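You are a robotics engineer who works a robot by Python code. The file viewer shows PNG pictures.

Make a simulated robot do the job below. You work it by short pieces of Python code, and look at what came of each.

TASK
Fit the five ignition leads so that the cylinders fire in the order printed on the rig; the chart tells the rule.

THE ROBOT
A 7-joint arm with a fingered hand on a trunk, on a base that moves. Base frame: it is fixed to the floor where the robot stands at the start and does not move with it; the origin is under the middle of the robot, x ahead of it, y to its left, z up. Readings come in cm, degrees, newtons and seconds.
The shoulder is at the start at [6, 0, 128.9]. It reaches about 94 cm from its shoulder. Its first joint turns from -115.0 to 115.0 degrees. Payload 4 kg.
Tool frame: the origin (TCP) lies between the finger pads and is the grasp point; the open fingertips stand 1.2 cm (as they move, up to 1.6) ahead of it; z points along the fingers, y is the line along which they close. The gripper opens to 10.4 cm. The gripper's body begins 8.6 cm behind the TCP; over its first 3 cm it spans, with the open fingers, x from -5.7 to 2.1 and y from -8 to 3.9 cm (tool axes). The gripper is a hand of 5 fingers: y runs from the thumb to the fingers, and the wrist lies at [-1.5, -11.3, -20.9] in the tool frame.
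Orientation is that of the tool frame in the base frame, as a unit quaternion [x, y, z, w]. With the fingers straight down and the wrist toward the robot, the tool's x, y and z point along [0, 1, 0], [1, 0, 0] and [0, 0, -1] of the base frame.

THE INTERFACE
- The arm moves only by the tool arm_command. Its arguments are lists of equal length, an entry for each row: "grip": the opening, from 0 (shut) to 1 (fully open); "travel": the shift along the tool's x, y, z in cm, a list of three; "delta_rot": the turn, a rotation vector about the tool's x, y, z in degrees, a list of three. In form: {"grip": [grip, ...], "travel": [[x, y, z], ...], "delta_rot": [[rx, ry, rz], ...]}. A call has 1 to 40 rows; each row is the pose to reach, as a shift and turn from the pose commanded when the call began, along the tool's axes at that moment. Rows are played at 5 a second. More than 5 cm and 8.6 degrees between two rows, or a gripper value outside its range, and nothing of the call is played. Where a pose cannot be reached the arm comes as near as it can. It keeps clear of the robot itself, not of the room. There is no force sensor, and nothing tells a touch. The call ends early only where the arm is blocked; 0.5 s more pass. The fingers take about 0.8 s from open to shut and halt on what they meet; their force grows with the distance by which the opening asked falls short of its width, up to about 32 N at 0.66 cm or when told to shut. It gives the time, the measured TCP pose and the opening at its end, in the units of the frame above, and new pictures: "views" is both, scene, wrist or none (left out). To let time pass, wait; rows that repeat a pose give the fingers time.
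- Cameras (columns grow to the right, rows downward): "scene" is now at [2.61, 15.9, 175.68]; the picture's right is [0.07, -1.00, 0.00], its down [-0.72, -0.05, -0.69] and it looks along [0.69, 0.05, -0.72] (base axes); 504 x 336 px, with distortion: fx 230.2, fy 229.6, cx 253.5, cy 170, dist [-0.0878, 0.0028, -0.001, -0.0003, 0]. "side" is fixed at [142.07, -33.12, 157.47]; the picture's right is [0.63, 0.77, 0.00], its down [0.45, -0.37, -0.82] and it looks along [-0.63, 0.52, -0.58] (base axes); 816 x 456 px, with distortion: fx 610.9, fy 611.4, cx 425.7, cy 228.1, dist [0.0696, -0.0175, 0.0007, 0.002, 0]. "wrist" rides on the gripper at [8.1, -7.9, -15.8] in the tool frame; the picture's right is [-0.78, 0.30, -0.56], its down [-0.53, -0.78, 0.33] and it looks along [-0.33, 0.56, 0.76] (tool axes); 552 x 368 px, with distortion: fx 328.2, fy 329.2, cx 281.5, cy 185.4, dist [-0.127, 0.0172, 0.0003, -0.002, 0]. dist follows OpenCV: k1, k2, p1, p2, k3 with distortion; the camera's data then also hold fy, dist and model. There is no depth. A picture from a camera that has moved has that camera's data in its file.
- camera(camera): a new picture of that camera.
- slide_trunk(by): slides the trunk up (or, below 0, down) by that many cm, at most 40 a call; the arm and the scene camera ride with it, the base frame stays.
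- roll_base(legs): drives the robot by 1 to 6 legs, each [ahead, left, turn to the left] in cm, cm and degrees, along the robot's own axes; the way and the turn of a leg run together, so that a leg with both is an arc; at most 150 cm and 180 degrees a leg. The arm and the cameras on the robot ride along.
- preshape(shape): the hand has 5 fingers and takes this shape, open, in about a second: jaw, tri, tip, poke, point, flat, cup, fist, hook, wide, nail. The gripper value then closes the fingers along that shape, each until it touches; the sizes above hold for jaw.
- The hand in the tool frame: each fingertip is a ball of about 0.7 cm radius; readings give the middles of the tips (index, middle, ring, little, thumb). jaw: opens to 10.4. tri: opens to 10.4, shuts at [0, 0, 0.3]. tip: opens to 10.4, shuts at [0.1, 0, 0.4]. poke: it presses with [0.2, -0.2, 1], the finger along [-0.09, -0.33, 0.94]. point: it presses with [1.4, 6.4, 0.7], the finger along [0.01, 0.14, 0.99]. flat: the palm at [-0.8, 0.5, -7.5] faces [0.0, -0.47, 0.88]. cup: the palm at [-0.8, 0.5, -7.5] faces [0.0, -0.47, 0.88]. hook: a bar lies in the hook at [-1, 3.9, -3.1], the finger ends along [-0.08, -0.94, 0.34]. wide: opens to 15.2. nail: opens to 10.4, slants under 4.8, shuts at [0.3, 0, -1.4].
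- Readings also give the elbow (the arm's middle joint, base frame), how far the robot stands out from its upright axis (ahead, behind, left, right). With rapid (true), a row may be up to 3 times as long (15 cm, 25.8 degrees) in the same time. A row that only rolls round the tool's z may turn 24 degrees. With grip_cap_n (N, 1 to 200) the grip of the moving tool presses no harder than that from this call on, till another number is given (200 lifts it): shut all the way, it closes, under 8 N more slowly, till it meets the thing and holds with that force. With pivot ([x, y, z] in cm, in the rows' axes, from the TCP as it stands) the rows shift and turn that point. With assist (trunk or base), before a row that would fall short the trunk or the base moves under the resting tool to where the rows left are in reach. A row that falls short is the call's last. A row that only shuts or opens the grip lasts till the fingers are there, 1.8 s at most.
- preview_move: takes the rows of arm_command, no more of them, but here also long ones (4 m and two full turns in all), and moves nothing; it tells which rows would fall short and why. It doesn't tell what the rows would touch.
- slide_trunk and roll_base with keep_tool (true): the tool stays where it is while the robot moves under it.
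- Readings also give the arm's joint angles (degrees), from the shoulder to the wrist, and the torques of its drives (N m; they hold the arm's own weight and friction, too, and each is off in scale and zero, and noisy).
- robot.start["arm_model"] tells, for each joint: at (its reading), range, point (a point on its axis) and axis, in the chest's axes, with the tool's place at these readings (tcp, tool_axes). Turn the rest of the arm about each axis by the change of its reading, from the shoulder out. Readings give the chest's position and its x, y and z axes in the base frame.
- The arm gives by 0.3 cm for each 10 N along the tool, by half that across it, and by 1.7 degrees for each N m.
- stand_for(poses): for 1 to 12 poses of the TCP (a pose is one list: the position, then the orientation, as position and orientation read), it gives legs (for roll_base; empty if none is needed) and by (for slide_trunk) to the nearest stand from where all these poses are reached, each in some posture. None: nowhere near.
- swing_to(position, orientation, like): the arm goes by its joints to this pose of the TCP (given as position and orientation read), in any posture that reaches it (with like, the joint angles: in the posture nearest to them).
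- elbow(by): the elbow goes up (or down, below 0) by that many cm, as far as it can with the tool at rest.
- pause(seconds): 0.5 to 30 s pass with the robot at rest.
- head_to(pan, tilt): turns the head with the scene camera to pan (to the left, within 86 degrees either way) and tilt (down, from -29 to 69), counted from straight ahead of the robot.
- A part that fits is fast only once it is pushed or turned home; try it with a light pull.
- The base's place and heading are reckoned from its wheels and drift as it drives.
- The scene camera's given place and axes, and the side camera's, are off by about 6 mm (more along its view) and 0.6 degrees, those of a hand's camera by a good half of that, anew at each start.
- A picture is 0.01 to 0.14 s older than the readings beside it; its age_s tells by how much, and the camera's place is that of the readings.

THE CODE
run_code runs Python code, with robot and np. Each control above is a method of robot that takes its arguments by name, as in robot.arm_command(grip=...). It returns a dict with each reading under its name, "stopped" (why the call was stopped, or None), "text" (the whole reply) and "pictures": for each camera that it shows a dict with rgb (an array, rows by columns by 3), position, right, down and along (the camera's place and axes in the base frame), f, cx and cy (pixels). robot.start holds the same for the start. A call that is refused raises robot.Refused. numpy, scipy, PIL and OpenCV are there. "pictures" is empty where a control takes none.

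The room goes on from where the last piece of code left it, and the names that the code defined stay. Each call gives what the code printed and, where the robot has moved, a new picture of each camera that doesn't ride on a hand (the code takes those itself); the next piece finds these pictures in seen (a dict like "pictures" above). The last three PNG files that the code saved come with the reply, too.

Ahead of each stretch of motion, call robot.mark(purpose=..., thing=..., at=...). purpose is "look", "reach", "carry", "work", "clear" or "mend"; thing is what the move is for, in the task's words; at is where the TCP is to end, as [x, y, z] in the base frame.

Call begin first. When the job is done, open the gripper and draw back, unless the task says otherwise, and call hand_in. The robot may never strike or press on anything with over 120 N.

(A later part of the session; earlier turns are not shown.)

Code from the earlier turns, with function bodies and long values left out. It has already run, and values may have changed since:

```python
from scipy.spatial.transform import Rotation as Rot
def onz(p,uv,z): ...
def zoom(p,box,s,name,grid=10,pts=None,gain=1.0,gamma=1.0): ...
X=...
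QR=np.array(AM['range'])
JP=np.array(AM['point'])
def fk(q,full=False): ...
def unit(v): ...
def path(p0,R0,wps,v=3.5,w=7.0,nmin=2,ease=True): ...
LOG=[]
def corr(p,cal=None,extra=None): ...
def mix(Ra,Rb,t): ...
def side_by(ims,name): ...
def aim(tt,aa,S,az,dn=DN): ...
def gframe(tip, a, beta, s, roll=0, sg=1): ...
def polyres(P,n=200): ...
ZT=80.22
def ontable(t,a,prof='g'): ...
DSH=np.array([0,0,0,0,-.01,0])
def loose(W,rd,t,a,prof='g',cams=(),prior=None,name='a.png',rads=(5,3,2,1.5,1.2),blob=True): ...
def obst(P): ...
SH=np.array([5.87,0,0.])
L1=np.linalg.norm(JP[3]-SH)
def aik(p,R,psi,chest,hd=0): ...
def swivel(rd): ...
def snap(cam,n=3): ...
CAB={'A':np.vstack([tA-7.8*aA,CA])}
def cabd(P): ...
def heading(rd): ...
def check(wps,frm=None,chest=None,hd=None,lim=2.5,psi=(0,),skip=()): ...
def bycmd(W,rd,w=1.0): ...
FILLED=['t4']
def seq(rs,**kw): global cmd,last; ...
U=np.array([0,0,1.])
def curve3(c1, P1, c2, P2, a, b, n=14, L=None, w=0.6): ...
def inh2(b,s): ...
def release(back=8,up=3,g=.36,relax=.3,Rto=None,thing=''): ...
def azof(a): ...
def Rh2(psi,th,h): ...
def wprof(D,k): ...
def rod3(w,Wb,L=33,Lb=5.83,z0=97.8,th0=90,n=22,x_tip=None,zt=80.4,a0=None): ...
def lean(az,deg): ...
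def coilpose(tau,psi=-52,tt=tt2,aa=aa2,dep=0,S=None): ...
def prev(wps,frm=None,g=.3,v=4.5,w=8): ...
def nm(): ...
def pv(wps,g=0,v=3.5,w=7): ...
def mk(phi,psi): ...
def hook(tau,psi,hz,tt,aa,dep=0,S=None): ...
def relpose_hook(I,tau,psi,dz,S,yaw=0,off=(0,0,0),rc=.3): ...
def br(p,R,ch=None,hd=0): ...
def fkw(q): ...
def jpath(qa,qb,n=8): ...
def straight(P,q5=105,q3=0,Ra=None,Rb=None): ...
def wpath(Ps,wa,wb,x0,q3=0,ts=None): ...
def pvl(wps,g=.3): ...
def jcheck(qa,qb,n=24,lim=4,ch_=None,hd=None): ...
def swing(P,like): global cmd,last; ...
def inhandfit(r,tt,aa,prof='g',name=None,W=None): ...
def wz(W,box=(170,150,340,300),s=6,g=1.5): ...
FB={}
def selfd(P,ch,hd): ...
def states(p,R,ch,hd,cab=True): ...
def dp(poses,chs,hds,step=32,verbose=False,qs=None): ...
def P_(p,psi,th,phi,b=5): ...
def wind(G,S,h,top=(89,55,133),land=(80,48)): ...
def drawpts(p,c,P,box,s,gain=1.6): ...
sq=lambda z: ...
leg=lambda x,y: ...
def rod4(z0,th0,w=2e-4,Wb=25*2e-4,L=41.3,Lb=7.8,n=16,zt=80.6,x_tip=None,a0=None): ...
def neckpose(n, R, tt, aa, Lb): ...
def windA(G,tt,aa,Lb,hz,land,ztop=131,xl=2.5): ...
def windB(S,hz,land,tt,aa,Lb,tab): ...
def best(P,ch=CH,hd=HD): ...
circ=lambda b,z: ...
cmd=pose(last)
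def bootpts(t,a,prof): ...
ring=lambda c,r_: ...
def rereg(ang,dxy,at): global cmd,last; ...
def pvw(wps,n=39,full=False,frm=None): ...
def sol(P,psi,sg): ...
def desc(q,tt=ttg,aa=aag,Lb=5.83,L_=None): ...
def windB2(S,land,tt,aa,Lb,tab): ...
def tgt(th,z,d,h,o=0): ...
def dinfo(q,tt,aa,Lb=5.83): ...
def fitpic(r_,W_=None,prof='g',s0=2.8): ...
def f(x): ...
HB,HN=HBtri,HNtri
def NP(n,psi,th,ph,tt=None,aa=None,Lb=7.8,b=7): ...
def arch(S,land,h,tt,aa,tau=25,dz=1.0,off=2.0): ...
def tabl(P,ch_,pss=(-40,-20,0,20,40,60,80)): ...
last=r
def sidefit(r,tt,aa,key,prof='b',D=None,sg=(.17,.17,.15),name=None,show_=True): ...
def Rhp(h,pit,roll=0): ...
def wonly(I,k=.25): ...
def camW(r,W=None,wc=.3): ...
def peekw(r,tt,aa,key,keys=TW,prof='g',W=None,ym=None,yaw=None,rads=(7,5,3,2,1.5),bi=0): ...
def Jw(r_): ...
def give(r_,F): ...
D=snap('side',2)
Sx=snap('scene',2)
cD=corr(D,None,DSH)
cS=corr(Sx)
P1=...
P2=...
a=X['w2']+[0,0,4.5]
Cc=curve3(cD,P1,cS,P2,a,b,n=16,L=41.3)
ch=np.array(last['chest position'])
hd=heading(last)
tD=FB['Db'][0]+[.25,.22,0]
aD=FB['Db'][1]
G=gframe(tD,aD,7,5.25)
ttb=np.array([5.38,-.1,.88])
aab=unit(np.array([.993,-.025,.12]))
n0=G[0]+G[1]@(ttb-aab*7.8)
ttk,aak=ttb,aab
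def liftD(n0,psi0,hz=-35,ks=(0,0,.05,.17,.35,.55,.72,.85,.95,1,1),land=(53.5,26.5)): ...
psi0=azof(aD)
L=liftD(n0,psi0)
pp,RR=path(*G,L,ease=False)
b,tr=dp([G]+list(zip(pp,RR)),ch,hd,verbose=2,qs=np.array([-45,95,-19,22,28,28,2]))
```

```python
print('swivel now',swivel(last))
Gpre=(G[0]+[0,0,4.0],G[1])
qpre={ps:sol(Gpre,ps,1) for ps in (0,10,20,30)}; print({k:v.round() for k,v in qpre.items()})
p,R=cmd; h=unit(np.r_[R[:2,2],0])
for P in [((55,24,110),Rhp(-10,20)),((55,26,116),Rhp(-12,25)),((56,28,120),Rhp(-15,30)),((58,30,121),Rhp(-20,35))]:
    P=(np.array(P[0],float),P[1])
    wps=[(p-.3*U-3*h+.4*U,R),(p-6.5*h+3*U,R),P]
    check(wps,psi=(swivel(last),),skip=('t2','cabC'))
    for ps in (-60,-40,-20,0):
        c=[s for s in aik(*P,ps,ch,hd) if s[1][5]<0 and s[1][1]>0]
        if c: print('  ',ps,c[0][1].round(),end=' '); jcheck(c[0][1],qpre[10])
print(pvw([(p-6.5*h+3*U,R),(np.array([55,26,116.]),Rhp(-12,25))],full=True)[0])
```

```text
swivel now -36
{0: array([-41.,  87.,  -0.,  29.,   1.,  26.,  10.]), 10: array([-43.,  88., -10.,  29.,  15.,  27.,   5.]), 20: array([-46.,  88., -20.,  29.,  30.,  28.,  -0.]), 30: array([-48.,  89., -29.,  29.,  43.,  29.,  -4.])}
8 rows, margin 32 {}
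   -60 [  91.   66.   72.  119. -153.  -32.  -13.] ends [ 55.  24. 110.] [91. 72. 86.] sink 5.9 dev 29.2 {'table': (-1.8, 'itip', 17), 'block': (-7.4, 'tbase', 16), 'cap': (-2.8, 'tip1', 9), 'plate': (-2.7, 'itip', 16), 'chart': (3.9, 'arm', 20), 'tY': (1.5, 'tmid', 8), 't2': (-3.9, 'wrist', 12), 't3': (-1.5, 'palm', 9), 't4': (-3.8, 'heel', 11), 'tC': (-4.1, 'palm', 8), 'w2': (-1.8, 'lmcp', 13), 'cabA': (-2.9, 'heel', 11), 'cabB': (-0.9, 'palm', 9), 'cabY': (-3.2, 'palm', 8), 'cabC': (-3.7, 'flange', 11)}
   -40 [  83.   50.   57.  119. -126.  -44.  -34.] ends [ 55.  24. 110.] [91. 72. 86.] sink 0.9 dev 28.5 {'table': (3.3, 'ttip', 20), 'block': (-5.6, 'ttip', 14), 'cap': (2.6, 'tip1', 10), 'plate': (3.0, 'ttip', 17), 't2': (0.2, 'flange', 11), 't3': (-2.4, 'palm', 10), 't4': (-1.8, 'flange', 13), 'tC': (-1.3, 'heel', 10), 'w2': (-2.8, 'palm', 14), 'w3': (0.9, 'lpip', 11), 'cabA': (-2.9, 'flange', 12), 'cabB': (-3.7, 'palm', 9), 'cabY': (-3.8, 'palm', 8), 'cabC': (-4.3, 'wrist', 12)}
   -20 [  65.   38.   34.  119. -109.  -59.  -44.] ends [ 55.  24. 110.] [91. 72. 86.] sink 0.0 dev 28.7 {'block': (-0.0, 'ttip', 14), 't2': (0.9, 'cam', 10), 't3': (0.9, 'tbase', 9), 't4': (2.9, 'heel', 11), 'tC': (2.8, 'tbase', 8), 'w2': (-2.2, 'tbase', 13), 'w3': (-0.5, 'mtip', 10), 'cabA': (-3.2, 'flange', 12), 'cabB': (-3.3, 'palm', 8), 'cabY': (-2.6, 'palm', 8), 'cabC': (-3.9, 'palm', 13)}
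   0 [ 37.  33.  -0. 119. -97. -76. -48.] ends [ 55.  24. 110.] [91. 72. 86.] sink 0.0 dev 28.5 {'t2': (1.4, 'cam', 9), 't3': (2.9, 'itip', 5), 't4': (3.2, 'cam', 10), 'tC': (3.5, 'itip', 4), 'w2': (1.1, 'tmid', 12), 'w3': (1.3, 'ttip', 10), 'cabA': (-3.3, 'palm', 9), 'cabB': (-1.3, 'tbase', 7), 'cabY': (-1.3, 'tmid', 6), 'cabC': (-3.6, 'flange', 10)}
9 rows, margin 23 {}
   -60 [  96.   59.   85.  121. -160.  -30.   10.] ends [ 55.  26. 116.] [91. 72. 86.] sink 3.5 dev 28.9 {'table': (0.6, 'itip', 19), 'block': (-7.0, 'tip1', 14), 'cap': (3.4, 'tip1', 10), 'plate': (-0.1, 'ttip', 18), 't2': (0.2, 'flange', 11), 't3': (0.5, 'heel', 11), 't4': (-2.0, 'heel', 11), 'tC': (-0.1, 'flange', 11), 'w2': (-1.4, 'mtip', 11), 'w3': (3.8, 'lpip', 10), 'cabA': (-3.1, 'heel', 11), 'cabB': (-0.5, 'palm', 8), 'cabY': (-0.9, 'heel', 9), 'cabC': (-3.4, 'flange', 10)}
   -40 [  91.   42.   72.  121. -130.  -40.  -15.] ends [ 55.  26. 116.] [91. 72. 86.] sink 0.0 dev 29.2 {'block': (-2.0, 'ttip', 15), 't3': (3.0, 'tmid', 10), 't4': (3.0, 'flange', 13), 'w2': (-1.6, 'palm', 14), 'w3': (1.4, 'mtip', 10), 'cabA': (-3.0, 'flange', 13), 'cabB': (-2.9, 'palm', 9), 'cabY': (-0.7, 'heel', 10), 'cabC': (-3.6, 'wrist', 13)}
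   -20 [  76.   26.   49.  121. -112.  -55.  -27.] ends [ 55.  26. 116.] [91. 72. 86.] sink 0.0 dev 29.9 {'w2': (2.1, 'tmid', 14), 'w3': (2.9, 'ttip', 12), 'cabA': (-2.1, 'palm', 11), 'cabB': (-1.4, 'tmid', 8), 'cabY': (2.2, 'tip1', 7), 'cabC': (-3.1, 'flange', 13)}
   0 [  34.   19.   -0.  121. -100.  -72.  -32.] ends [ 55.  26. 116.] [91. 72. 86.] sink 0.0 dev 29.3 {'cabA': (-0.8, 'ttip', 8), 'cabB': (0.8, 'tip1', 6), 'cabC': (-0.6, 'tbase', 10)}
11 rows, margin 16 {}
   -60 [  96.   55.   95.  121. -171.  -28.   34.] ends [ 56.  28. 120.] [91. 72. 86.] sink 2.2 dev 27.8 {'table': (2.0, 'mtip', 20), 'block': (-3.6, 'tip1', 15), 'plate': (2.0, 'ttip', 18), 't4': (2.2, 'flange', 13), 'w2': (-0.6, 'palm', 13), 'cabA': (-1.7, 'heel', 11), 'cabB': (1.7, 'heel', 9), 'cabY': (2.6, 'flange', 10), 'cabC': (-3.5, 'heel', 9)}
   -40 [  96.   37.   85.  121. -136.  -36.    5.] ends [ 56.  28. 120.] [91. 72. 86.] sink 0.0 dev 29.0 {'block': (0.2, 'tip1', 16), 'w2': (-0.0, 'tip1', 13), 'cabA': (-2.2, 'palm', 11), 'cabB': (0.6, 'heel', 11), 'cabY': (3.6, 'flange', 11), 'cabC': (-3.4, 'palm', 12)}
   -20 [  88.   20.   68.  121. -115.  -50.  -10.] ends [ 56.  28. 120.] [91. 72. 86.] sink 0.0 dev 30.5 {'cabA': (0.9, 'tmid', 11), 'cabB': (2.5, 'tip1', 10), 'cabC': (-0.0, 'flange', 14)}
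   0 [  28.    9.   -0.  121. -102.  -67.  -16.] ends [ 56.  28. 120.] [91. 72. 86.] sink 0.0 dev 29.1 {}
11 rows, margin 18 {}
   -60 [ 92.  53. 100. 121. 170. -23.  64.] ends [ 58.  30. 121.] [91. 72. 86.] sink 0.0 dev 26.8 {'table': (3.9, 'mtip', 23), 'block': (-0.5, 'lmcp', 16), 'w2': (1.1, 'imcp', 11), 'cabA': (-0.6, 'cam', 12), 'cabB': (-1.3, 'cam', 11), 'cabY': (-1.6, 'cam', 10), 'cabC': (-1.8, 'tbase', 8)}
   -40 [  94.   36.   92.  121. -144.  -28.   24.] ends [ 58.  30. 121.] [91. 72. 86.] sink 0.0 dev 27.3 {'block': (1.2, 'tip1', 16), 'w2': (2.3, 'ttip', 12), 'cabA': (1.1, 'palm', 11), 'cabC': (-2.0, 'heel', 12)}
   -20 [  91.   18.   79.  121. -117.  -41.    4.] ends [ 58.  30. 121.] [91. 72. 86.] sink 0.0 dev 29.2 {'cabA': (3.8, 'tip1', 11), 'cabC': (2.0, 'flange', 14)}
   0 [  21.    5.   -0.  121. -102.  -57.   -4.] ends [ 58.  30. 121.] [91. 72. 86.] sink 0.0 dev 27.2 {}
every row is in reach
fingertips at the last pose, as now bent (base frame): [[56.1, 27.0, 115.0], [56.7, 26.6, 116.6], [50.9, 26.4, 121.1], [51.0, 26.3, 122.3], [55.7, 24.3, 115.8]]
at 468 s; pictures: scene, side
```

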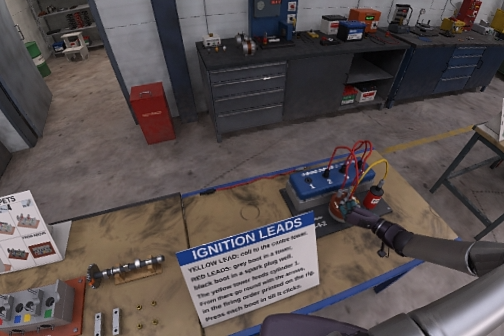

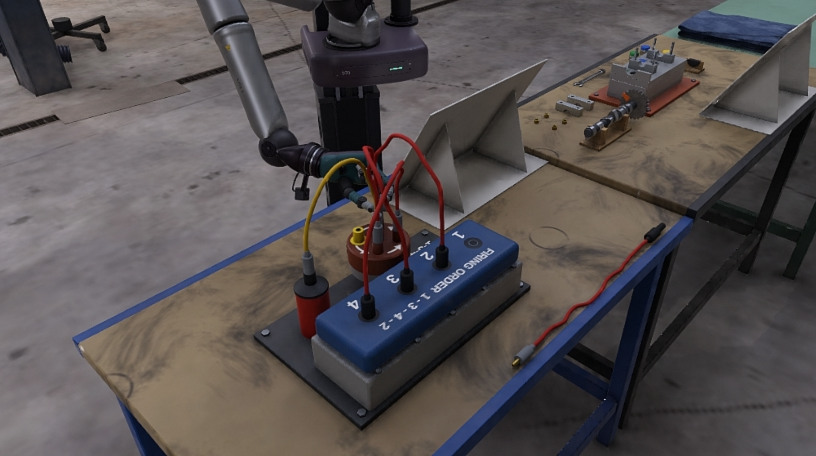

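```python
def simik(q,poses,ch_=None,hd_=None,lam=.02,sub=4,wq=None):
    ch_=ch if ch_ is None else ch_; hd_=hd if hd_ is None else hd_
    Rc=Rot.from_euler('z',hd_,degrees=True).as_matrix(); q=np.array(q,float); out=[]; W=np.ones(7) if wq is None else np.array(wq,float)
    pp,RR,_,_=fk(q,True); prev=(ch_+Rc@pp,Rc@RR)
    for p,R in poses:
        for t in np.linspace(0,1,sub+1)[1:]:
            pt=Rc.T@(prev[0]+(p-prev[0])*t-ch_); Rt=Rc.T@mix(prev[1],R,t)
            for it in range(4):
                pp,RR,pts,axs=fk(q,True); e=np.r_[(pt-pp)/100,.3*Rot.from_matrix(Rt@RR.T).as_rotvec()]
                J=np.vstack([(np.cross(axs,pp-pts)/100).T,.3*np.array(axs).T])*W
                q=q+np.degrees(W*(J.T@np.linalg.solve(J@J.T+lam**2*np.eye(6)*.25,e))); q=np.clip(q,QR[:,0],QR[:,1])
        prev=(p,R); pp,RR,pts,axs=fk(q,True); out.append((q.copy(),np.linalg.norm(pt-pp),np.degrees(Rot.from_matrix(Rt@RR.T).magnitude()),ch_+Rc@pts[3],ch_+Rc@pts[5]))
    return out
def armclear(poses,out,lim=3.5,skip=(),extra=None):
    best={}
    hb=HB if extra is None else np.vstack([HB,extra]); hn=list(HN)+(['boot']*len(extra) if extra is not None else [])
    for i,((p,R),(q,e1,e2,e,w)) in enumerate(zip(poses,out)):
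        Pp=np.vstack([p+hb[:,:3]@R.T,[w+(e-w)*s for s in (.2,.4,.6,.8,1)]]); rr=np.r_[hb[:,3],[4.2,4.5,4.8,5,6]]
        for k,d in {**obst(Pp),**cabd(Pp),'self':selfd(Pp,ch,hd)}.items():
            d=d-rr; j=d.argmin()
            if k not in skip and d[j]<best.get(k,(1e9,))[0]: best[k]=(round(float(d[j]),1),(hn+['arm']*9)[j],i)
    return {k:v for k,v in best.items() if v[0]<lim}
def simp(q,frm,wps,every=4,skip=(),extra=None,**kw):
    pp,RR=path(*frm,wps); P=list(zip(pp,RR)); o=simik(q,P,**kw)
    for i in list(range(every-1,len(P)-1,every))+[len(P)-1]: print('   ',i,pp[i].round(0),o[i][0].round().astype(int),round(o[i][1],1),round(o[i][2],1))
    print(len(P),'rows',armclear(P,o,skip=skip,extra=extra)); return o[-1][0]
# validate on logged moves
byt={r['t']:r for r in LOG}
for ta,tb in ((426.1,428.1),(449.4,451.2),(453.5,456.6),(414.9,420.7),(420.7,426.1)):
    ra,rb=byt[ta],byt[tb]; pp,RR=path(*ra['cmd'],[rb['cmd']]); o=simik(ra['joint angles'],list(zip(pp,RR))); print(o[-1][0].round(),np.round(rb['joint angles']))
p,R=cmd; h=unit(np.r_[R[:2,2],0]); A=lambda *v:np.array(v,float)
W1=[(p-.3*U-3*h+.4*U,R),(p-6.5*h+3*U,R),(A(56,25,110),Rhp(-15,22)),(A(60,33,119),Rhp(-28,35)),(A(71,46,117),Rhp(-45,55)),(A(83,61,102),Rhp(-68,82)),Gpre]
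simp(last['joint angles'],cmd,W1,every=3,skip=('t2',))
```

```text
[-25.  80.  -5.  67.  66. -81. -93.] [-24.  79.  -5.  68.  65. -81. -92.]
[  63.   79.   24.  107. -112.  -47.  -66.] [  63.   78.   25.  107. -112.  -47.  -66.]
[  58.   69.   36.  100. -111.  -51.  -61.] [  58.   68.   36.  100. -111.  -51.  -61.]
[ -6.  14.  23. 128.  76. -90.  50.] [-10.  13.  18. 128.  77. -88.  50.]
[-25.  77.  -2.  61.  68. -99. -70.] [-26.  76.  -5.  62.  70. -98. -70.]
    2 [ 57.  22. 100.] [  67   66   34  109 -113  -55  -64] 0.0 0.0
    5 [ 56.  25. 109.] [  69   40   42  122 -105  -50  -46] 0.0 0.0
    8 [ 59.  31. 118.] [ 67  10  53 127 -92 -43 -17] 0.0 0.0
    11 [ 64.  38. 119.] [ 52   9  61 122 -95 -17  14] 0.0 0.0
    14 [ 71.  46. 117.] [ -17   16    6  107 -149  -11   94] 0.0 0.0
    17 [ 77.  53. 112.] [ -39   30  -12   93 -153  -15  121] 0.0 0.0
    20 [ 82.  59. 104.] [ -45   47  -17   78 -148  -19  138] 0.0 0.0
    23 [86. 65. 97.] [ -47   63  -19   62 -143  -22  151] 0.0 0.0
    26 [90. 70. 89.] [ -48   81  -24   41 -140  -26  168] 0.0 0.0
    28 [91. 72. 86.] [ -49   90  -32   29 -134  -30  172] 0.2 2.6
29 rows {'tC': (2.8, 'ttip', 0), 'cabC': (1.0, 'mtip', 0)}
at 468 s; pictures: none, as the robot has not moved
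```

```python
bootpts=np.array([np.r_[ttb-aab*s,.65 if s<3 else 1] for s in (.6,2,4,6.5)])
for ps in (-20,0,20):
    qg=sol(G,ps,1); print('psi',ps,qg.round())
    qe=simp(qg,G,L,every=4,extra=bootpts,skip=('table',))
```

```text
psi -20 [-37.  95.  19.  22. -26.  27.  18.]
    3 [91. 70. 88.] [-22  90  42  34 -16  25   0] 0.0 0.0
    7 [91. 67. 97.] [ -1  93  68  53  -8  16 -16] 0.0 0.0
    11 [ 90.  62. 107.] [ 14 103  89  75 -11  -9 -22] 0.0 0.0
    15 [ 89.  58. 116.] [ 13 114 103  87 -20 -39 -21] 0.0 0.0
    19 [ 89.  54. 125.] [  3 111 113  88 -25 -72 -20] 0.0 0.0
    23 [ 84.  48. 133.] [  -6  102  120   83  -30 -101  -25] 0.0 0.0
    27 [ 72.  42. 133.] [  -4  109  126   98  -49 -115  -42] 1.0 2.4
    31 [ 62.  33. 133.] [   5  120  134  117  -61 -115  -59] 0.0 0.1
    35 [ 53.  27. 131.] [  17  128  135  134  -58 -112  -66] 0.0 0.0
36 rows {'chart': (-1.7, 'arm', 14)}
psi 0 [-41.  94.  -0.  22.   1.  27.  10.]
    3 [91. 70. 88.] [-26  87  26  34  11  25 -12] 0.0 0.0
    7 [91. 67. 97.] [ -4  88  58  53  20  16 -35] 0.0 0.0
    11 [ 90.  62. 107.] [ 14 108  95  75  12  -9 -52] 0.0 0.0
    15 [ 89.  58. 116.] [  6 128 123  87 -16 -34 -46] 0.0 0.0
    19 [ 89.  54. 125.] [ -8 125 135  88 -36 -63 -36] 0.0 0.0
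    23 [ 84.  48. 133.] [-16 113 140  83 -48 -91 -37] 0.0 0.0
    27 [ 72.  42. 133.] [ -11  116  137   98  -60 -109  -48] 0.0 0.0
    31 [ 62.  33. 133.] [   2  123  137  117  -64 -112  -60] 0.0 0.0
    35 [ 53.  27. 131.] [  14  130  138  134  -61 -109  -68] 0.0 0.0
36 rows {'chart': (-4.1, 'arm', 15)}
psi 20 [-45.  95. -19.  22.  28.  28.   2.]
    3 [91. 70. 88.] [-31  85   7  34  40  27 -24] 0.0 0.0
    7 [91. 67. 97.] [ -9  82  40  53  57  21 -56] 0.0 0.0
    11 [ 90.  62. 107.] [ 11 118 108  75  42 -14 -96] 0.0 0.0
    15 [ 89.  58. 116.] [ -8 138 147  87  -9 -31 -72] 0.4 0.5
    19 [ 89.  54. 125.] [-15 129 147  88 -41 -59 -42] 0.0 0.1
    23 [ 84.  48. 133.] [-20 116 147  83 -53 -88 -40] 0.0 0.0
    27 [ 72.  42. 133.] [ -16  120  145   98  -66 -104  -51] 0.0 0.0
    31 [ 62.  33. 133.] [  -5  127  145  117  -69 -106  -63] 0.0 0.0
    35 [ 53.  27. 131.] [   6  135  147  134  -65 -103  -71] 0.0 0.0
36 rows {'chart': (-4.0, 'arm', 16)}
at 468 s; pictures: none, as the robot has not moved
```

```python
def Rz(d): return Rot.from_euler('z',d,degrees=True).as_matrix()
for dl in (6,10):
    mid=tD-5.25*aD; a2=Rz(dl)@aD; G2=gframe(mid+5.25*a2,a2,7,5.25); G2pre=(G2[0]+[0,0,4],G2[1])
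    print('delta',dl)
    W=W1[:-1]+[G2pre,G2]
    qg=simp(last['joint angles'],cmd,W,every=10,skip=('t2','table'))
    n2=G2[0]+G2[1]@(ttb-aab*7.8)
    for ks in ((0,0,.05,.17,.35,.55,.72,.85,.95,1,1),(0,.05,.17,.33,.5,.63,.75,.85,.95,1,1),(0.02,.12,.28,.45,.6,.72,.8,.87,.95,1,1)):
        print(ks); qe=simp(qg,G2,liftD(n2,azof(a2),ks=ks),every=4,extra=bootpts,skip=('table',))
```

```text
delta 6
    9 [ 60.  33. 119.] [ 63   5  56 127 -90 -37  -7] 0.0 0.0
    19 [ 80.  57. 107.] [ -44   42  -16   83 -149  -18  133] 0.0 0.0
    29 [91. 72. 82.] [ -44   96  -23   19 -141  -30  170] 0.0 0.0
30 rows {'chart': (2.0, 'arm', 29), 'tC': (2.8, 'ttip', 0), 'cabC': (1.0, 'mtip', 0)}
(0, 0, 0.05, 0.17, 0.35, 0.55, 0.72, 0.85, 0.95, 1, 1)
    3 [91. 71. 88.] [ -33   89   -3   27 -129  -37  150] 0.0 0.0
    7 [91. 67. 97.] [ -18   81   20   45 -110  -36  126] 0.0 0.0
    11 [ 90.  62. 106.] [  2  76  46  71 -69 -29  78] 0.0 0.0
    15 [ 89.  58. 115.] [  4  70  49  85 -23 -49  48] 0.0 0.0
    19 [ 89.  54. 123.] [  0  63  55  90   9 -71  34] 0.0 0.0
    23 [ 86.  49. 132.] [ -4  57  62  84  32 -92  23] 0.0 0.0
    27 [ 75.  43. 133.] [   1   51   66   94   44 -114   25] 0.0 0.0
    31 [ 64.  35. 133.] [  13   36   64  113   61 -114   39] 0.0 0.0
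    35 [ 54.  27. 132.] [  38   23   73  132   65 -104   49] 0.0 0.0
    36 [ 53.  27. 131.] [  41   21   74  134   65 -102   50] 0.0 0.0
37 rows {'chart': (2.3, 'arm', 0)}
(0, 0.05, 0.17, 0.33, 0.5, 0.63, 0.75, 0.85, 0.95, 1, 1)
    3 [91. 71. 88.] [ -31   85    6   38 -125  -25  136] 0.0 0.0
    7 [91. 68. 95.] [  -5   90   54   57 -100  -14   80] 0.0 0.0
    11 [ 90.  64. 103.] [  6  93  65  75 -44 -34  23] 0.0 0.0
    15 [ 90.  60. 113.] [  7  94  73  84 -25 -60  13] 0.0 0.0
    19 [ 89.  54. 125.] [  3  89  88  85  -8 -85   3] 0.0 0.0
    23 [ 82.  46. 133.] [   1   81   96   85    0 -112   -5] 0.0 0.0
    27 [ 70.  40. 133.] [   9   85  102  105  -11 -115  -16] 8.8 21.2
    31 [ 59.  31. 133.] [   8  122  134  122  -61 -115  -61] 0.0 0.0
    34 [ 53.  27. 131.] [  17  128  135  134  -58 -113  -66] 0.0 0.0
35 rows {'chart': (-0.7, 'arm', 8)}
(0.02, 0.12, 0.28, 0.45, 0.6, 0.72, 0.8, 0.87, 0.95, 1, 1)
    3 [91. 71. 87.] [ -26   85   22   45 -124  -11  119] 0.0 0.0
    7 [91. 69. 93.] [   1  118   98   61 -155    8   81] 0.0 0.0
    11 [ 90.  66. 100.] [ -20  149  147   75 -164   10   58] 12.7 13.1
    15 [ 90.  61. 110.] [ -18  149  147   96 -164   36  116] 18.9 60.3
    19 [ 89.  55. 122.] [  -3   83   75   84 -164   93  172] 8.4 27.5
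    23 [ 85.  48. 133.] [  -2   75   87   81 -164  108  172] 3.6 14.5
    27 [ 73.  42. 133.] [   8   73   90  100 -164  115  172] 7.7 21.8
    31 [ 62.  33. 133.] [  24   72   94  122 -164  115  172] 13.1 33.7
    35 [ 53.  27. 131.] [  41   75   99  140 -164  115  172] 13.8 35.3
36 rows {'chart': (-4.8, 'arm', 10)}
delta 10
    9 [ 60.  33. 119.] [ 63   5  56 127 -90 -37  -7] 0.0 0.0
    19 [ 80.  57. 107.] [ -44   42  -16   83 -149  -18  133] 0.0 0.0
    29 [91. 72. 82.] [ -42   98  -20   16 -142  -33  165] 0.0 0.0
30 rows {'chart': (1.5, 'arm', 29), 'tC': (2.8, 'ttip', 0), 'cabC': (1.0, 'mtip', 0)}
(0, 0, 0.05, 0.17, 0.35, 0.55, 0.72, 0.85, 0.95, 1, 1)
    3 [91. 70. 88.] [ -33   92   -3   19 -130  -42  150] 0.0 0.0
    7 [91. 67. 97.] [ -19   83   17   40 -112  -42  129] 0.0 0.0
    11 [ 90.  62. 106.] [  1  76  42  68 -76 -32  87] 0.0 0.0
    15 [ 89.  58. 115.] [  5  70  49  85 -28 -48  52] 0.0 0.0
    19 [ 89.  55. 123.] [  1  63  55  90   7 -69  36] 0.0 0.0
    23 [ 86.  49. 131.] [ -4  56  61  85  32 -90  24] 0.0 0.0
    27 [ 76.  43. 133.] [   0   50   65   94   45 -113   25] 0.0 0.0
    31 [ 65.  35. 133.] [  13   36   64  113   61 -115   38] 0.0 0.0
    35 [ 54.  27. 132.] [  39   23   73  132   65 -104   49] 0.0 0.0
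    36 [ 53.  27. 131.] [  42   21   74  134   65 -103   50] 0.0 0.0
37 rows {'chart': (1.8, 'arm', 0)}
(0, 0.05, 0.17, 0.33, 0.5, 0.63, 0.75, 0.85, 0.95, 1, 1)
    3 [91. 71. 87.] [ -31   87    5   33 -126  -30  136] 0.0 0.0
    7 [91. 68. 94.] [ -10   86   40   52 -102  -23   93] 0.0 0.0
    11 [ 90.  64. 103.] [  5  92  62  72 -54 -31  35] 0.0 0.0
    15 [ 90.  60. 111.] [  7  91  68  83 -29 -56  19] 0.0 0.0
    19 [ 89.  55. 122.] [  5  87  82  87  -8 -80   8] 0.0 0.0
    23 [ 84.  48. 133.] [   1   79   93   84    3 -106   -2] 0.0 0.0
    27 [ 72.  41. 133.] [   8   62   82   99   28 -115   14] 5.3 12.9
    31 [ 62.  33. 133.] [  19   33   66  117   63 -114   41] 0.0 0.0
    35 [ 53.  27. 131.] [  42   22   75  134   65 -103   50] 0.0 0.0
36 rows {'chart': (0.6, 'arm', 13)}
(0.02, 0.12, 0.28, 0.45, 0.6, 0.72, 0.8, 0.87, 0.95, 1, 1)
    3 [91. 71. 87.] [ -27   86   18   41 -123  -17  119] 0.0 0.0
    7 [91. 69. 92.] [   0  112   90   58 -127    2   61] 0.0 0.0
    11 [90. 66. 99.] [ -12  144  146   70 -157    6   51] 0.0 0.0
    15 [ 90.  62. 108.] [ -27  155  147  108 -164   41  109] 33.3 63.4
    19 [ 89.  56. 120.] [  -1   84   72   87 -164   89  172] 10.1 30.7
    23 [ 86.  50. 131.] [  -3   77   85   80 -164  104  172] 4.3 16.6
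    27 [ 75.  43. 133.] [   6   73   90   96 -164  115  172] 5.7 17.9
    31 [ 64.  35. 133.] [  20   72   93  117 -164  115  172] 12.0 31.3
    35 [ 54.  27. 132.] [  39   75   99  138 -164  115  172] 13.9 35.6
    36 [ 53.  27. 131.] [  41   75   99  140 -164  115  172] 13.8 35.3
37 rows {'chart': (-4.8, 'arm', 11), 'self': (2.4, 'arm', 15)}
at 468 s; pictures: none, as the robot has not moved
```

```python
def mkG(tD,aD,dl,roll=0,z=81.45):
    mid=tD-5.25*aD; a2=Rz(dl)@aD; G2=gframe(mid+5.25*a2,a2,7,5.25,roll=roll); G2[0][2]=z; return G2,a2
G2,a2=mkG(tD,aD,5,2); G2pre=(G2[0]+[0,0,4],G2[1])
qg=simp(last['joint angles'],cmd,W1[:-1]+[G2pre,G2],every=10,skip=('t2','table'))
n2=G2[0]+G2[1]@(ttb-aab*7.8)
for ks in ((0,0,0,.07,.22,.4,.55,.66,.78,.92,1),(0,0,0,.0,.12,.3,.48,.62,.76,.9,1),(0,0,0,.04,.18,.38,.55,.65,.72,.85,1)):
    print(ks); qe=simp(qg,G2,liftD(n2,azof(a2),ks=ks),every=3,extra=bootpts,skip=('table',))
```

```text
9 [ 60.  33. 119.] [ 63   5  56 127 -90 -37  -7] 0.0 0.0
    19 [ 80.  57. 107.] [ -44   42  -16   83 -149  -18  133] 0.0 0.0
    29 [91. 72. 81.] [ -45   94  -21   24 -140  -25  167] 0.0 0.0
30 rows {'chart': (2.6, 'arm', 29), 'tC': (2.8, 'ttip', 0), 'cabC': (1.0, 'mtip', 0)}
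(0, 0, 0, 0.07, 0.22, 0.4, 0.55, 0.66, 0.78, 0.92, 1)
    2 [91. 71. 86.] [ -37   89   -8   27 -132  -32  155] 0.0 0.0
    5 [91. 69. 92.] [ -27   87    5   28 -123  -44  147] 0.0 0.0
    8 [ 90.  65. 101.] [ -16   78   17   44 -111  -45  135] 0.0 0.0
    11 [ 90.  61. 109.] [ -2  71  33  64 -89 -37 113] 0.0 0.0
    14 [ 89.  58. 116.] [  5  65  43  80 -50 -37  81] 0.0 0.0
    17 [ 89.  54. 123.] [  4  55  43  90 -12 -48  63] 0.0 0.0
    20 [ 87.  50. 131.] [  1  42  43  95  21 -58  50] 0.0 0.0
    23 [ 79.  45. 133.] [  2  31  45 106  41 -71  45] 0.0 0.0
    26 [ 70.  40. 133.] [  5  22  46 118  55 -82  47] 0.0 0.0
    29 [ 62.  33. 133.] [  9  15  45 125  65 -88  50] 0.0 0.0
    32 [ 54.  27. 132.] [ 14  10  42 133  71 -90  55] 0.0 0.0
    33 [ 53.  27. 131.] [ 14   9  42 134  71 -90  55] 0.0 0.0
34 rows {'chart': (2.8, 'arm', 0)}
(0, 0, 0, 0.0, 0.12, 0.3, 0.48, 0.62, 0.76, 0.9, 1)
    2 [91. 71. 86.] [ -37   89   -8   27 -132  -32  155] 0.0 0.0
    5 [91. 69. 92.] [ -27   87    5   28 -123  -43  147] 0.0 0.0
    8 [ 90.  65. 101.] [ -19   84   12   30 -117  -55  148] 0.0 0.0
    11 [ 90.  61. 109.] [  -8   73   22   51 -104  -50  137] 0.0 0.0
    14 [ 89.  57. 117.] [  3  64  36  71 -78 -40 114] 0.0 0.0
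    17 [ 89.  54. 124.] [  6  54  39  86 -36 -40  85] 0.0 0.0
    20 [ 87.  51. 130.] [  0  41  35  95   4 -48  68] 0.0 0.0
    23 [ 82.  46. 133.] [ -4  30  33 103  33 -58  54] 0.0 0.0
    26 [ 72.  41. 133.] [ -5  20  34 116  50 -72  52] 0.0 0.0
    29 [ 65.  35. 133.] [ -2  13  32 125  61 -80  52] 0.0 0.0
    32 [ 56.  29. 132.] [  1   9  30 132  70 -86  54] 0.0 0.0
    34 [ 53.  27. 131.] [  2   8  29 134  72 -88  56] 0.0 0.0
35 rows {'chart': (2.8, 'arm', 0)}
(0, 0, 0, 0.04, 0.18, 0.38, 0.55, 0.65, 0.72, 0.85, 1)
    2 [91. 71. 86.] [ -37   89   -8   27 -132  -32  155] 0.0 0.0
    5 [91. 69. 92.] [ -27   87    5   28 -123  -43  147] 0.0 0.0
    8 [ 90.  65. 101.] [ -17   80   15   38 -114  -50  141] 0.0 0.0
    11 [ 90.  61. 109.] [ -5  71  28  59 -97 -42 124] 0.0 0.0
    14 [ 89.  58. 116.] [  5  65  41  76 -63 -36  94] 0.0 0.0
    17 [ 89.  55. 122.] [  4  56  41  88 -22 -45  70] 0.0 0.0
    20 [ 87.  51. 129.] [ -1  44  40  94  14 -55  55] 0.0 0.0
    23 [ 81.  46. 133.] [  0  32  41 103  36 -64  49] 0.0 0.0
    26 [ 72.  41. 133.] [  6  19  42 119  44 -69  54] 0.0 0.0
    29 [ 64.  34. 133.] [ 10  10  40 129  54 -74  56] 0.0 0.0
    32 [ 56.  29. 132.] [ 11   8  39 133  67 -84  55] 0.0 0.0
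    34 [ 53.  27. 131.] [ 11   9  38 134  72 -89  56] 0.0 0.0
35 rows {'chart': (2.8, 'arm', 0)}
at 468 s; pictures: none, as the robot has not moved
```

```python
KS=(0,0,0,.0,.12,.3,.48,.62,.76,.9,1)
land=np.array([52.8,27.])
for hz in (-25,-35):
  L2=liftD(n2,azof(a2),hz=hz,ks=KS,land=land)
  pp,RR=path(*G2,L2); qe=simik(qg,list(zip(pp,RR)))[-1][0]; print('hz',hz,qe.round())
  for hh in (-88,-98,-108):
    Aw=arch(X['w1'],land,hh,ttb,aab,tau=25,dz=1.3); ps_=azof(X['w1'][:2]-land)
    Aw+=[aim(ttb,aab,X['w1']-2.1*U,hh),aim(*inh2(7,6.2),X['w1']-3.3*U,hh)]
    print(' h',hh); simp(qe,L2[-1],Aw,every=6,extra=None,skip=())
```

```text
hz -25 [  5.   1.  27. 141.  62. -77.  61.]
 h -88
    5 [ 66.  29. 126.] [ -5  24  28 114  74 -87  18] 0.0 0.0
    11 [ 73.  31. 120.] [ -19   50   19   88   72 -106  -20] 0.0 0.0
    17 [ 76.  32. 111.] [ -26   65    8   80   62 -105  -51] 0.0 0.0
    23 [ 77.  30. 100.] [-27  73   1  83  54 -90 -76] 0.0 0.0
    29 [80. 30. 95.] [ -27   73    2   77   59  -69 -112] 0.0 0.0
30 rows {'block': (1.3, 'idip', 29), 'chart': (0.9, 'arm', 24)}
 h -98
    5 [ 66.  29. 126.] [ -4  22  29 116  73 -84  18] 0.0 0.0
    11 [ 73.  31. 119.] [ -17   47   21   90   74 -101  -22] 0.0 0.0
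    17 [ 76.  32. 110.] [ -24   63   12   80   66 -101  -54] 0.0 0.0
    23 [ 77.  30. 100.] [-26  73   6  78  61 -89 -83] 0.0 0.0
    29 [80. 30. 95.] [ -25   77    7   67   67  -76 -122] 0.0 0.0
30 rows {'block': (1.3, 'idip', 29), 'chart': (2.8, 'arm', 29)}
 h -108
    5 [ 66.  30. 126.] [ -3  21  29 116  73 -80  17] 0.0 0.0
    11 [ 74.  31. 119.] [-16  45  23  90  76 -97 -26] 0.0 0.0
    17 [ 76.  32. 109.] [-23  62  15  78  71 -98 -61] 0.0 0.0
    23 [77. 30. 99.] [-24  75  10  70  68 -88 -95] 0.0 0.0
    28 [80. 30. 95.] [ -25   82   11   55   74  -82 -130] 0.0 0.0
29 rows {'block': (1.3, 'idip', 28), 'chart': (3.1, 'arm', 25)}
hz -35 [  1.   7.  29. 135.  73. -88.  56.]
 h -88
    5 [ 64.  29. 127.] [ -3  21  29 118  72 -85  23] 0.0 0.0
    11 [ 72.  31. 120.] [ -18   47   21   90   73 -105  -16] 0.0 0.0
    17 [ 76.  32. 112.] [ -25   64    9   80   63 -106  -48] 0.0 0.0
    23 [ 77.  30. 102.] [-27  73   1  83  54 -93 -72] 0.0 0.0
    29 [79. 30. 96.] [ -27   73    2   78   59  -71 -110] 0.0 0.0
    30 [80. 30. 95.] [ -27   73    2   77   59  -69 -112] 0.0 0.0
31 rows {'block': (1.3, 'idip', 30), 'chart': (0.9, 'arm', 25)}
 h -98
    5 [ 65.  29. 127.] [ -2  20  29 119  72 -82  22] 0.0 0.0
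    11 [ 73.  31. 120.] [ -17   45   22   91   74 -101  -19] 0.0 0.0
    17 [ 76.  32. 111.] [ -24   62   12   80   67 -102  -53] 0.0 0.0
    23 [ 77.  30. 100.] [-26  72   6  78  61 -90 -83] 0.0 0.0
    29 [80. 30. 95.] [ -25   77    7   67   67  -76 -122] 0.0 0.0
30 rows {'block': (1.3, 'idip', 29), 'chart': (2.8, 'arm', 29)}
 h -108
    5 [ 64.  29. 127.] [ -1  18  29 121  71 -78  23] 0.0 0.0
    11 [ 73.  31. 120.] [-14  42  24  93  76 -96 -21] 0.0 0.0
    17 [ 76.  32. 111.] [-22  60  16  79  72 -98 -56] 0.0 0.0
    23 [ 77.  30. 100.] [-24  73  10  72  68 -90 -89] 0.0 0.0
    29 [80. 30. 95.] [ -25   82   11   55   74  -82 -130] 0.0 0.0
30 rows {'block': (1.3, 'idip', 29), 'chart': (3.1, 'arm', 26)}
at 468 s; pictures: none, as the robot has not moved
```

```python
W1=[(p-.3*U-3*h+.4*U,R),(p-6.5*h+3*U,R),(A(56,25,110),Rhp(-15,22)),(A(60,33,119),Rhp(-28,35)),(A(71,46,117),Rhp(-45,55)),(A(83,61,102),Rhp(-66,80))]
G2pre=(G2[0]+[-.3,-.3,3.8],G2[1])
L2=liftD(n2,azof(a2),hz=-32,ks=KS,land=land)
print(pvw(W1+[G2pre,G2],full=True)[0])
simp(last['joint angles'],cmd,W1+[G2pre,G2],every=3,skip=('t2','table'))
for sub in (W1[:3],W1[:4],W1[:5]):
    pp,RR=path(*cmd,sub); print(armclear(list(zip(pp,RR)),simik(last['joint angles'],list(zip(pp,RR))),lim=7))
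```

```text
every row is in reach
fingertips at the last pose, as now bent (base frame): [[92.8, 73.0, 81.1], [93.0, 71.3, 81.0], [92.0, 68.4, 87.7], [92.2, 67.2, 87.9], [90.4, 71.6, 81.1]]
    2 [ 57.  22. 100.] [  67   66   34  109 -113  -55  -64] 0.0 0.0
    5 [ 56.  25. 109.] [  69   39   42  122 -105  -50  -46] 0.0 0.0
    8 [ 59.  31. 118.] [ 67  10  53 127 -92 -43 -16] 0.0 0.0
    11 [ 64.  39. 119.] [ 51   9  61 122 -96 -17  15] 0.0 0.0
    14 [ 71.  46. 117.] [ -18   16    6  106 -149  -11   94] 0.0 0.0
    17 [ 77.  53. 112.] [ -39   30  -12   93 -153  -15  120] 0.0 0.0
    20 [ 82.  59. 104.] [ -45   47  -17   78 -148  -19  136] 0.0 0.0
    23 [86. 66. 97.] [ -47   63  -18   61 -143  -22  148] 0.0 0.0
    26 [90. 71. 88.] [ -47   81  -20   39 -140  -24  161] 0.0 0.0
    29 [91. 72. 81.] [ -45   94  -21   24 -139  -25  167] 0.0 0.0
30 rows {'chart': (2.6, 'arm', 29), 'tC': (2.8, 'ttip', 0), 'cabC': (1.0, 'mtip', 0)}
{'cap': (4.0, 'itip', 0), 'tY': (3.9, 'ttip', 0), 't2': (0.1, 'ttip', 0), 't3': (6.0, 'ttip', 0), 't4': (4.0, 'mtip', 0), 'tC': (2.6, 'ttip', 0), 'cabA': (4.6, 'mtip', 0), 'cabB': (6.7, 'ttip', 0), 'cabY': (3.3, 'ttip', 0), 'cabC': (1.0, 'mtip', 0)}
{'cap': (4.0, 'itip', 0), 'tY': (4.0, 'ttip', 0), 't2': (0.2, 'ttip', 0), 't3': (6.2, 'ttip', 0), 't4': (4.2, 'mtip', 0), 'tC': (2.8, 'ttip', 0), 'cabA': (4.8, 'mtip', 0), 'cabB': (6.9, 'ttip', 0), 'cabY': (3.5, 'ttip', 0), 'cabC': (1.0, 'mtip', 0)}
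{'cap': (4.0, 'itip', 0), 'tY': (4.0, 'ttip', 0), 't2': (0.2, 'ttip', 0), 't3': (6.2, 'ttip', 0), 't4': (4.2, 'mtip', 0), 'tC': (2.8, 'ttip', 0), 'cabA': (4.8, 'mtip', 0), 'cabB': (6.9, 'ttip', 0), 'cabY': (3.5, 'ttip', 0), 'cabC': (1.0, 'mtip', 0)}
at 468 s; pictures: scene, side
```

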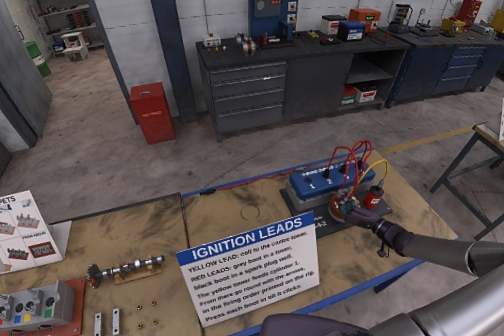

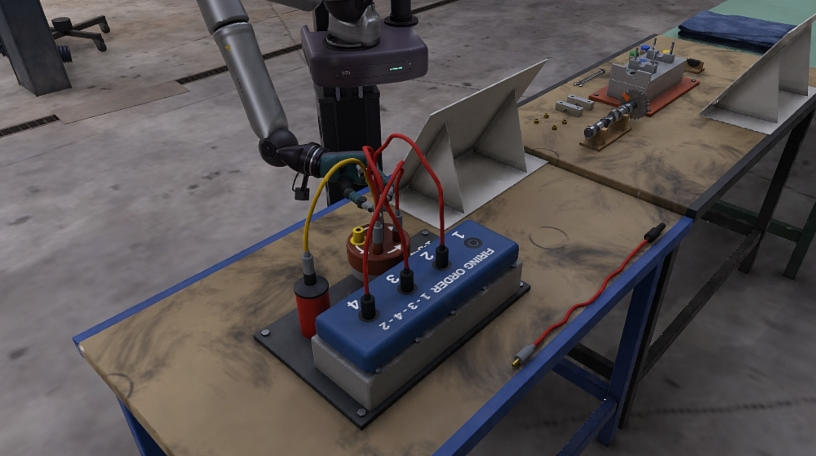

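```python
r=release(back=6.5,up=3,g=.25,thing='red lead for cylinder 2, grey boot')
robot.mark(purpose='reach',thing='last red lead, black boot',at=G2[0].round(1).tolist())
pp,RR=path(*cmd,W1[2:]+[G2pre]); gs=np.interp(np.linspace(0,1,len(pp)),[0,.3,.7,1],[.25,.25,.38,.38])
rpre=seq(list(zip(pp,RR,gs)),views='wrist'); Wp=bycmd(rpre['pictures']['wrist'],rpre,.5)
print('swivel',swivel(rpre))
t1,a1=loose(Wp,rpre,tD,aD,'b',prior=lambda t,a:ontable(t,a,'b')+[a[2]/.02],name='a.png')
zoom(Wp,(0,0,552,368),2,'b.png',grid=50,gain=1.2)
```

```text
t 469.8 pos [56.78, 21.78, 99.36] w 2.59  q [67, 65, 34, 110, -113, -55, -64] elbow [16.0, 16.0, 134.0] tips [[0.85, 2.04, 0.42], [-0.8, 1.97, 0.45], [-0.03, -2.06, 0.29]] err [-0.09 -0.09 -0.07] [-0.3  0.1 -0.2]
t 476.6 pos [90.71, 71.82, 85.06] w 3.93  q [-48, 87, -26, 35, -129, -26, 160] elbow [49.0, 61.0, 122.0] tips [[0.89, 2.6, 0.42], [-0.89, 2.58, 0.29], [0.03, -2.83, 0.26]] err [-0.04  0.16 -0.19] [-0.1  0.2 -0.2]
Traceback (most recent call last):
  File "code74", line 27, in swivel
    return min(((np.linalg.norm(aik(p,R,ps,ch,hd)[0][2]-rd['elbow']),ps) for ps in range(-120,121,3)))[1]
           ~~~^^^^^^^^^^^^^^^^^^^^^^^^^^^^^^^^^^^^^^^^^^^^^^^^^^^^^^^^^^^^^^^^^^^^^^^^^^^^^^^^^^^^^^^^
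  File "code74", line 27, in <genexpr>
    return min(((np.linalg.norm(aik(p,R,ps,ch,hd)[0][2]-rd['elbow']),ps) for ps in range(-120,121,3)))[1]
                                ~~~^^^^^^^^^^^^^^
  File "code74", line 16, in aik
    Rc=Rot.from_euler('z',hd,degrees=True).as_matrix(); p=Rc.T@(np.array(p)-chest); R=Rc.T@R; w=p+R@WT; e=elb(w,psi)
                                                                                                          ~~~^^^^^^^
  File "code74", line 5, in elb
    if D>L1+L2-.3: return None
         ~~^~~
ValueError: setting an array element with a sequence. The requested array has an inhomogeneous shape after 3 dimensions. The detected shape was (11, 2, 3) + inhomogeneous part.
at 477 s; pictures: scene, side
```

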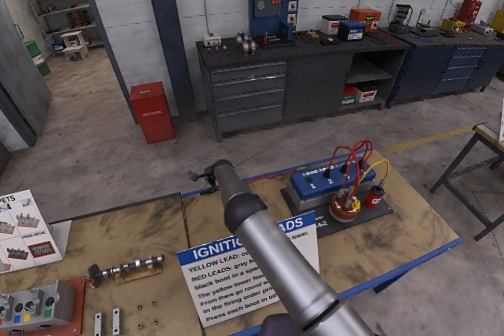

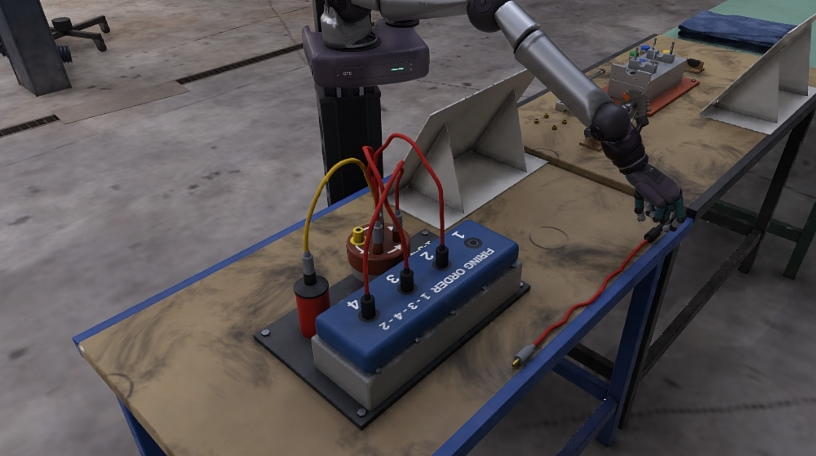

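```python
LIFT=L2; L2=np.linalg.norm(JP[5]-JP[3]); print(L1,L2,np.linalg.norm(JP[3]-SH))
print('swivel',swivel(rpre),rpre['chest position'])
t1,a1=loose(Wp,rpre,tD,aD,'b',prior=lambda t,a:ontable(t,a,'b')+[a[2]/.02],name='a.png')
zoom(Wp,(0,0,552,368),2,'b.png',grid=50,gain=1.2)
```

```text
35.01906480761586 34.999652855421296 35.01906480761586
swivel 24 [11.57, 50.02, 119.68]
boot [89.92 77.5  81.22] [-0.141  0.99  -0.001] [(145, 0.99)] table -0.02 | in tool [5.21 0.4  4.51] [0.989 0.087 0.122] at x=0 [ 0.   -0.06  3.86] s 5.27
at 477 s; pictures: a.png, b.png
```

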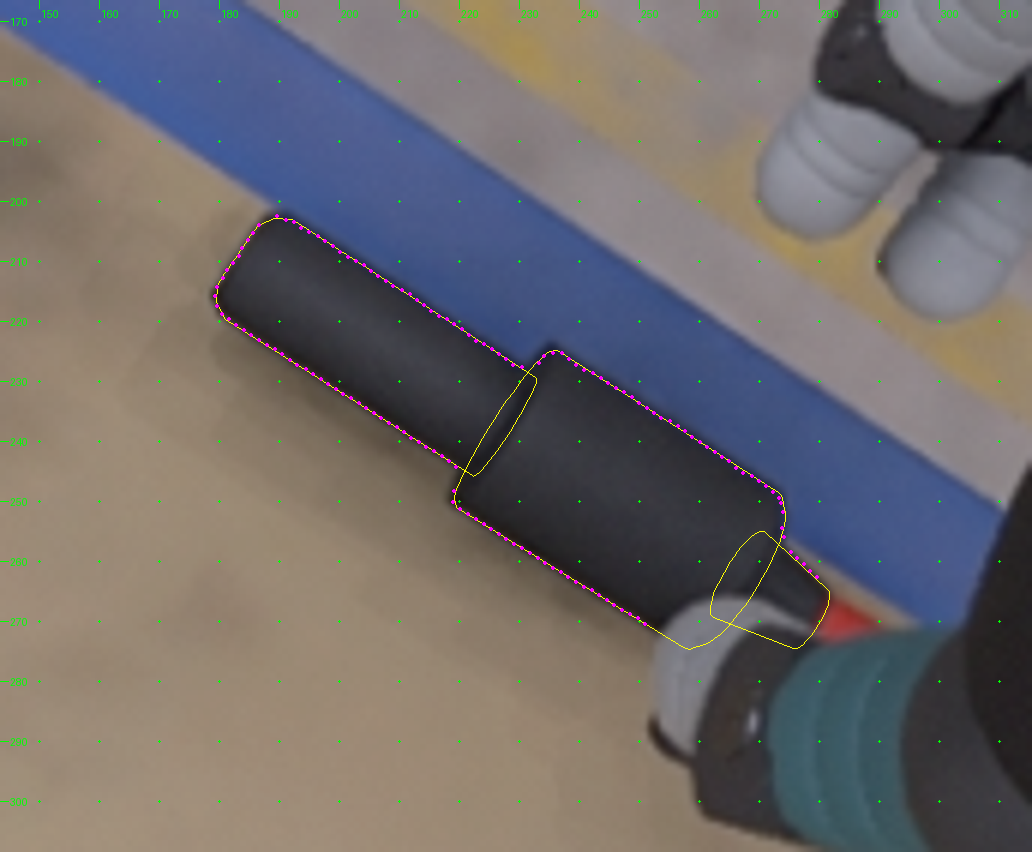

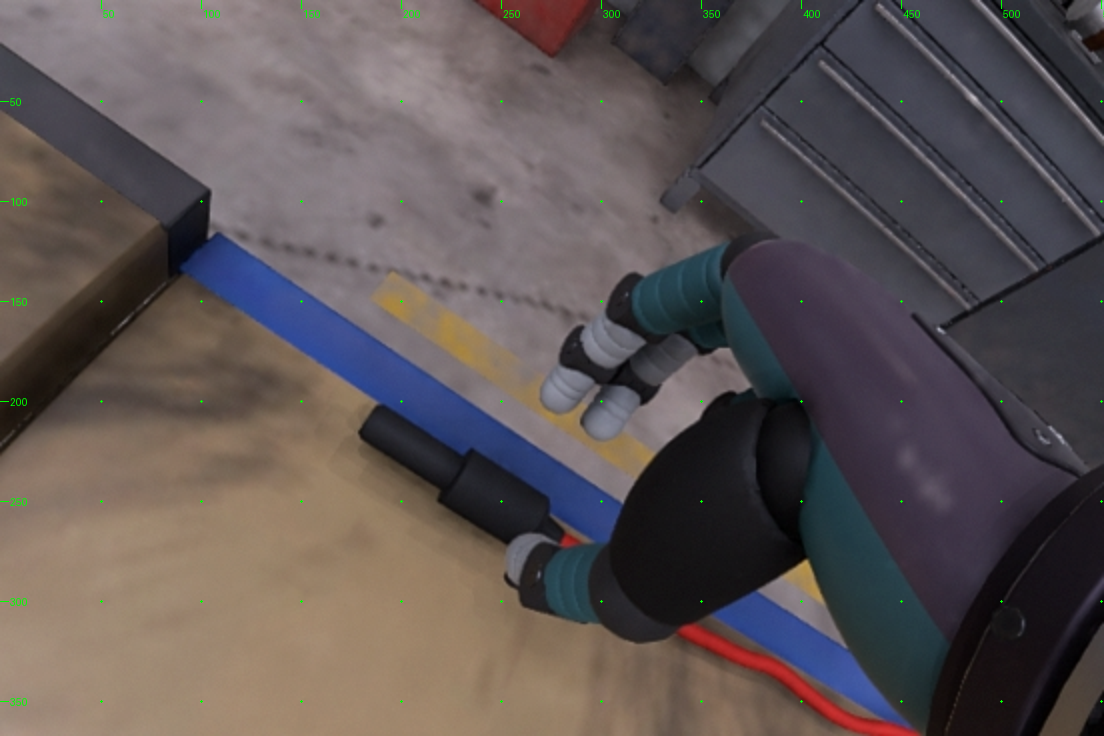

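```python
Wq=snap('wrist',3); D=snap('side',3)
cW=corr(bycmd(Wq,rpre,.5)); cD=corr(D,None,DSH)
zoom(Wq,(50,80,200,210),7,'a.png',grid=10,gain=1.6)
side_by([zoom(D,(630,190,720,270),8,None,grid=10,gain=1.5),zoom(D,(65,320,125,370),10,None,grid=10,gain=1.5)],'b.png')
for uv in ((90,135),(187,200),(300,272),(450,362),(108,116),(300,247)):
    P_=onz(cW,np.array(uv,float),ZT); print(uv,P_.round(2),'dist from axis',np.cross(a1,P_-t1)[2].round(2))
```

```text
(90, 135) [89.99 85.72 80.22] dist from axis -1.22
(187, 200) [91.1  77.82 80.22] dist from axis -1.21
(300, 272) [92.54 67.92 80.22] dist from axis -1.24
(450, 362) [95.16 50.38 80.22] dist from axis -1.37
(108, 116) [92.   86.14 80.22] dist from axis -3.27
(300, 247) [94.26 68.93 80.22] dist from axis -3.09
at 477 s; pictures: a.png, b.png
```

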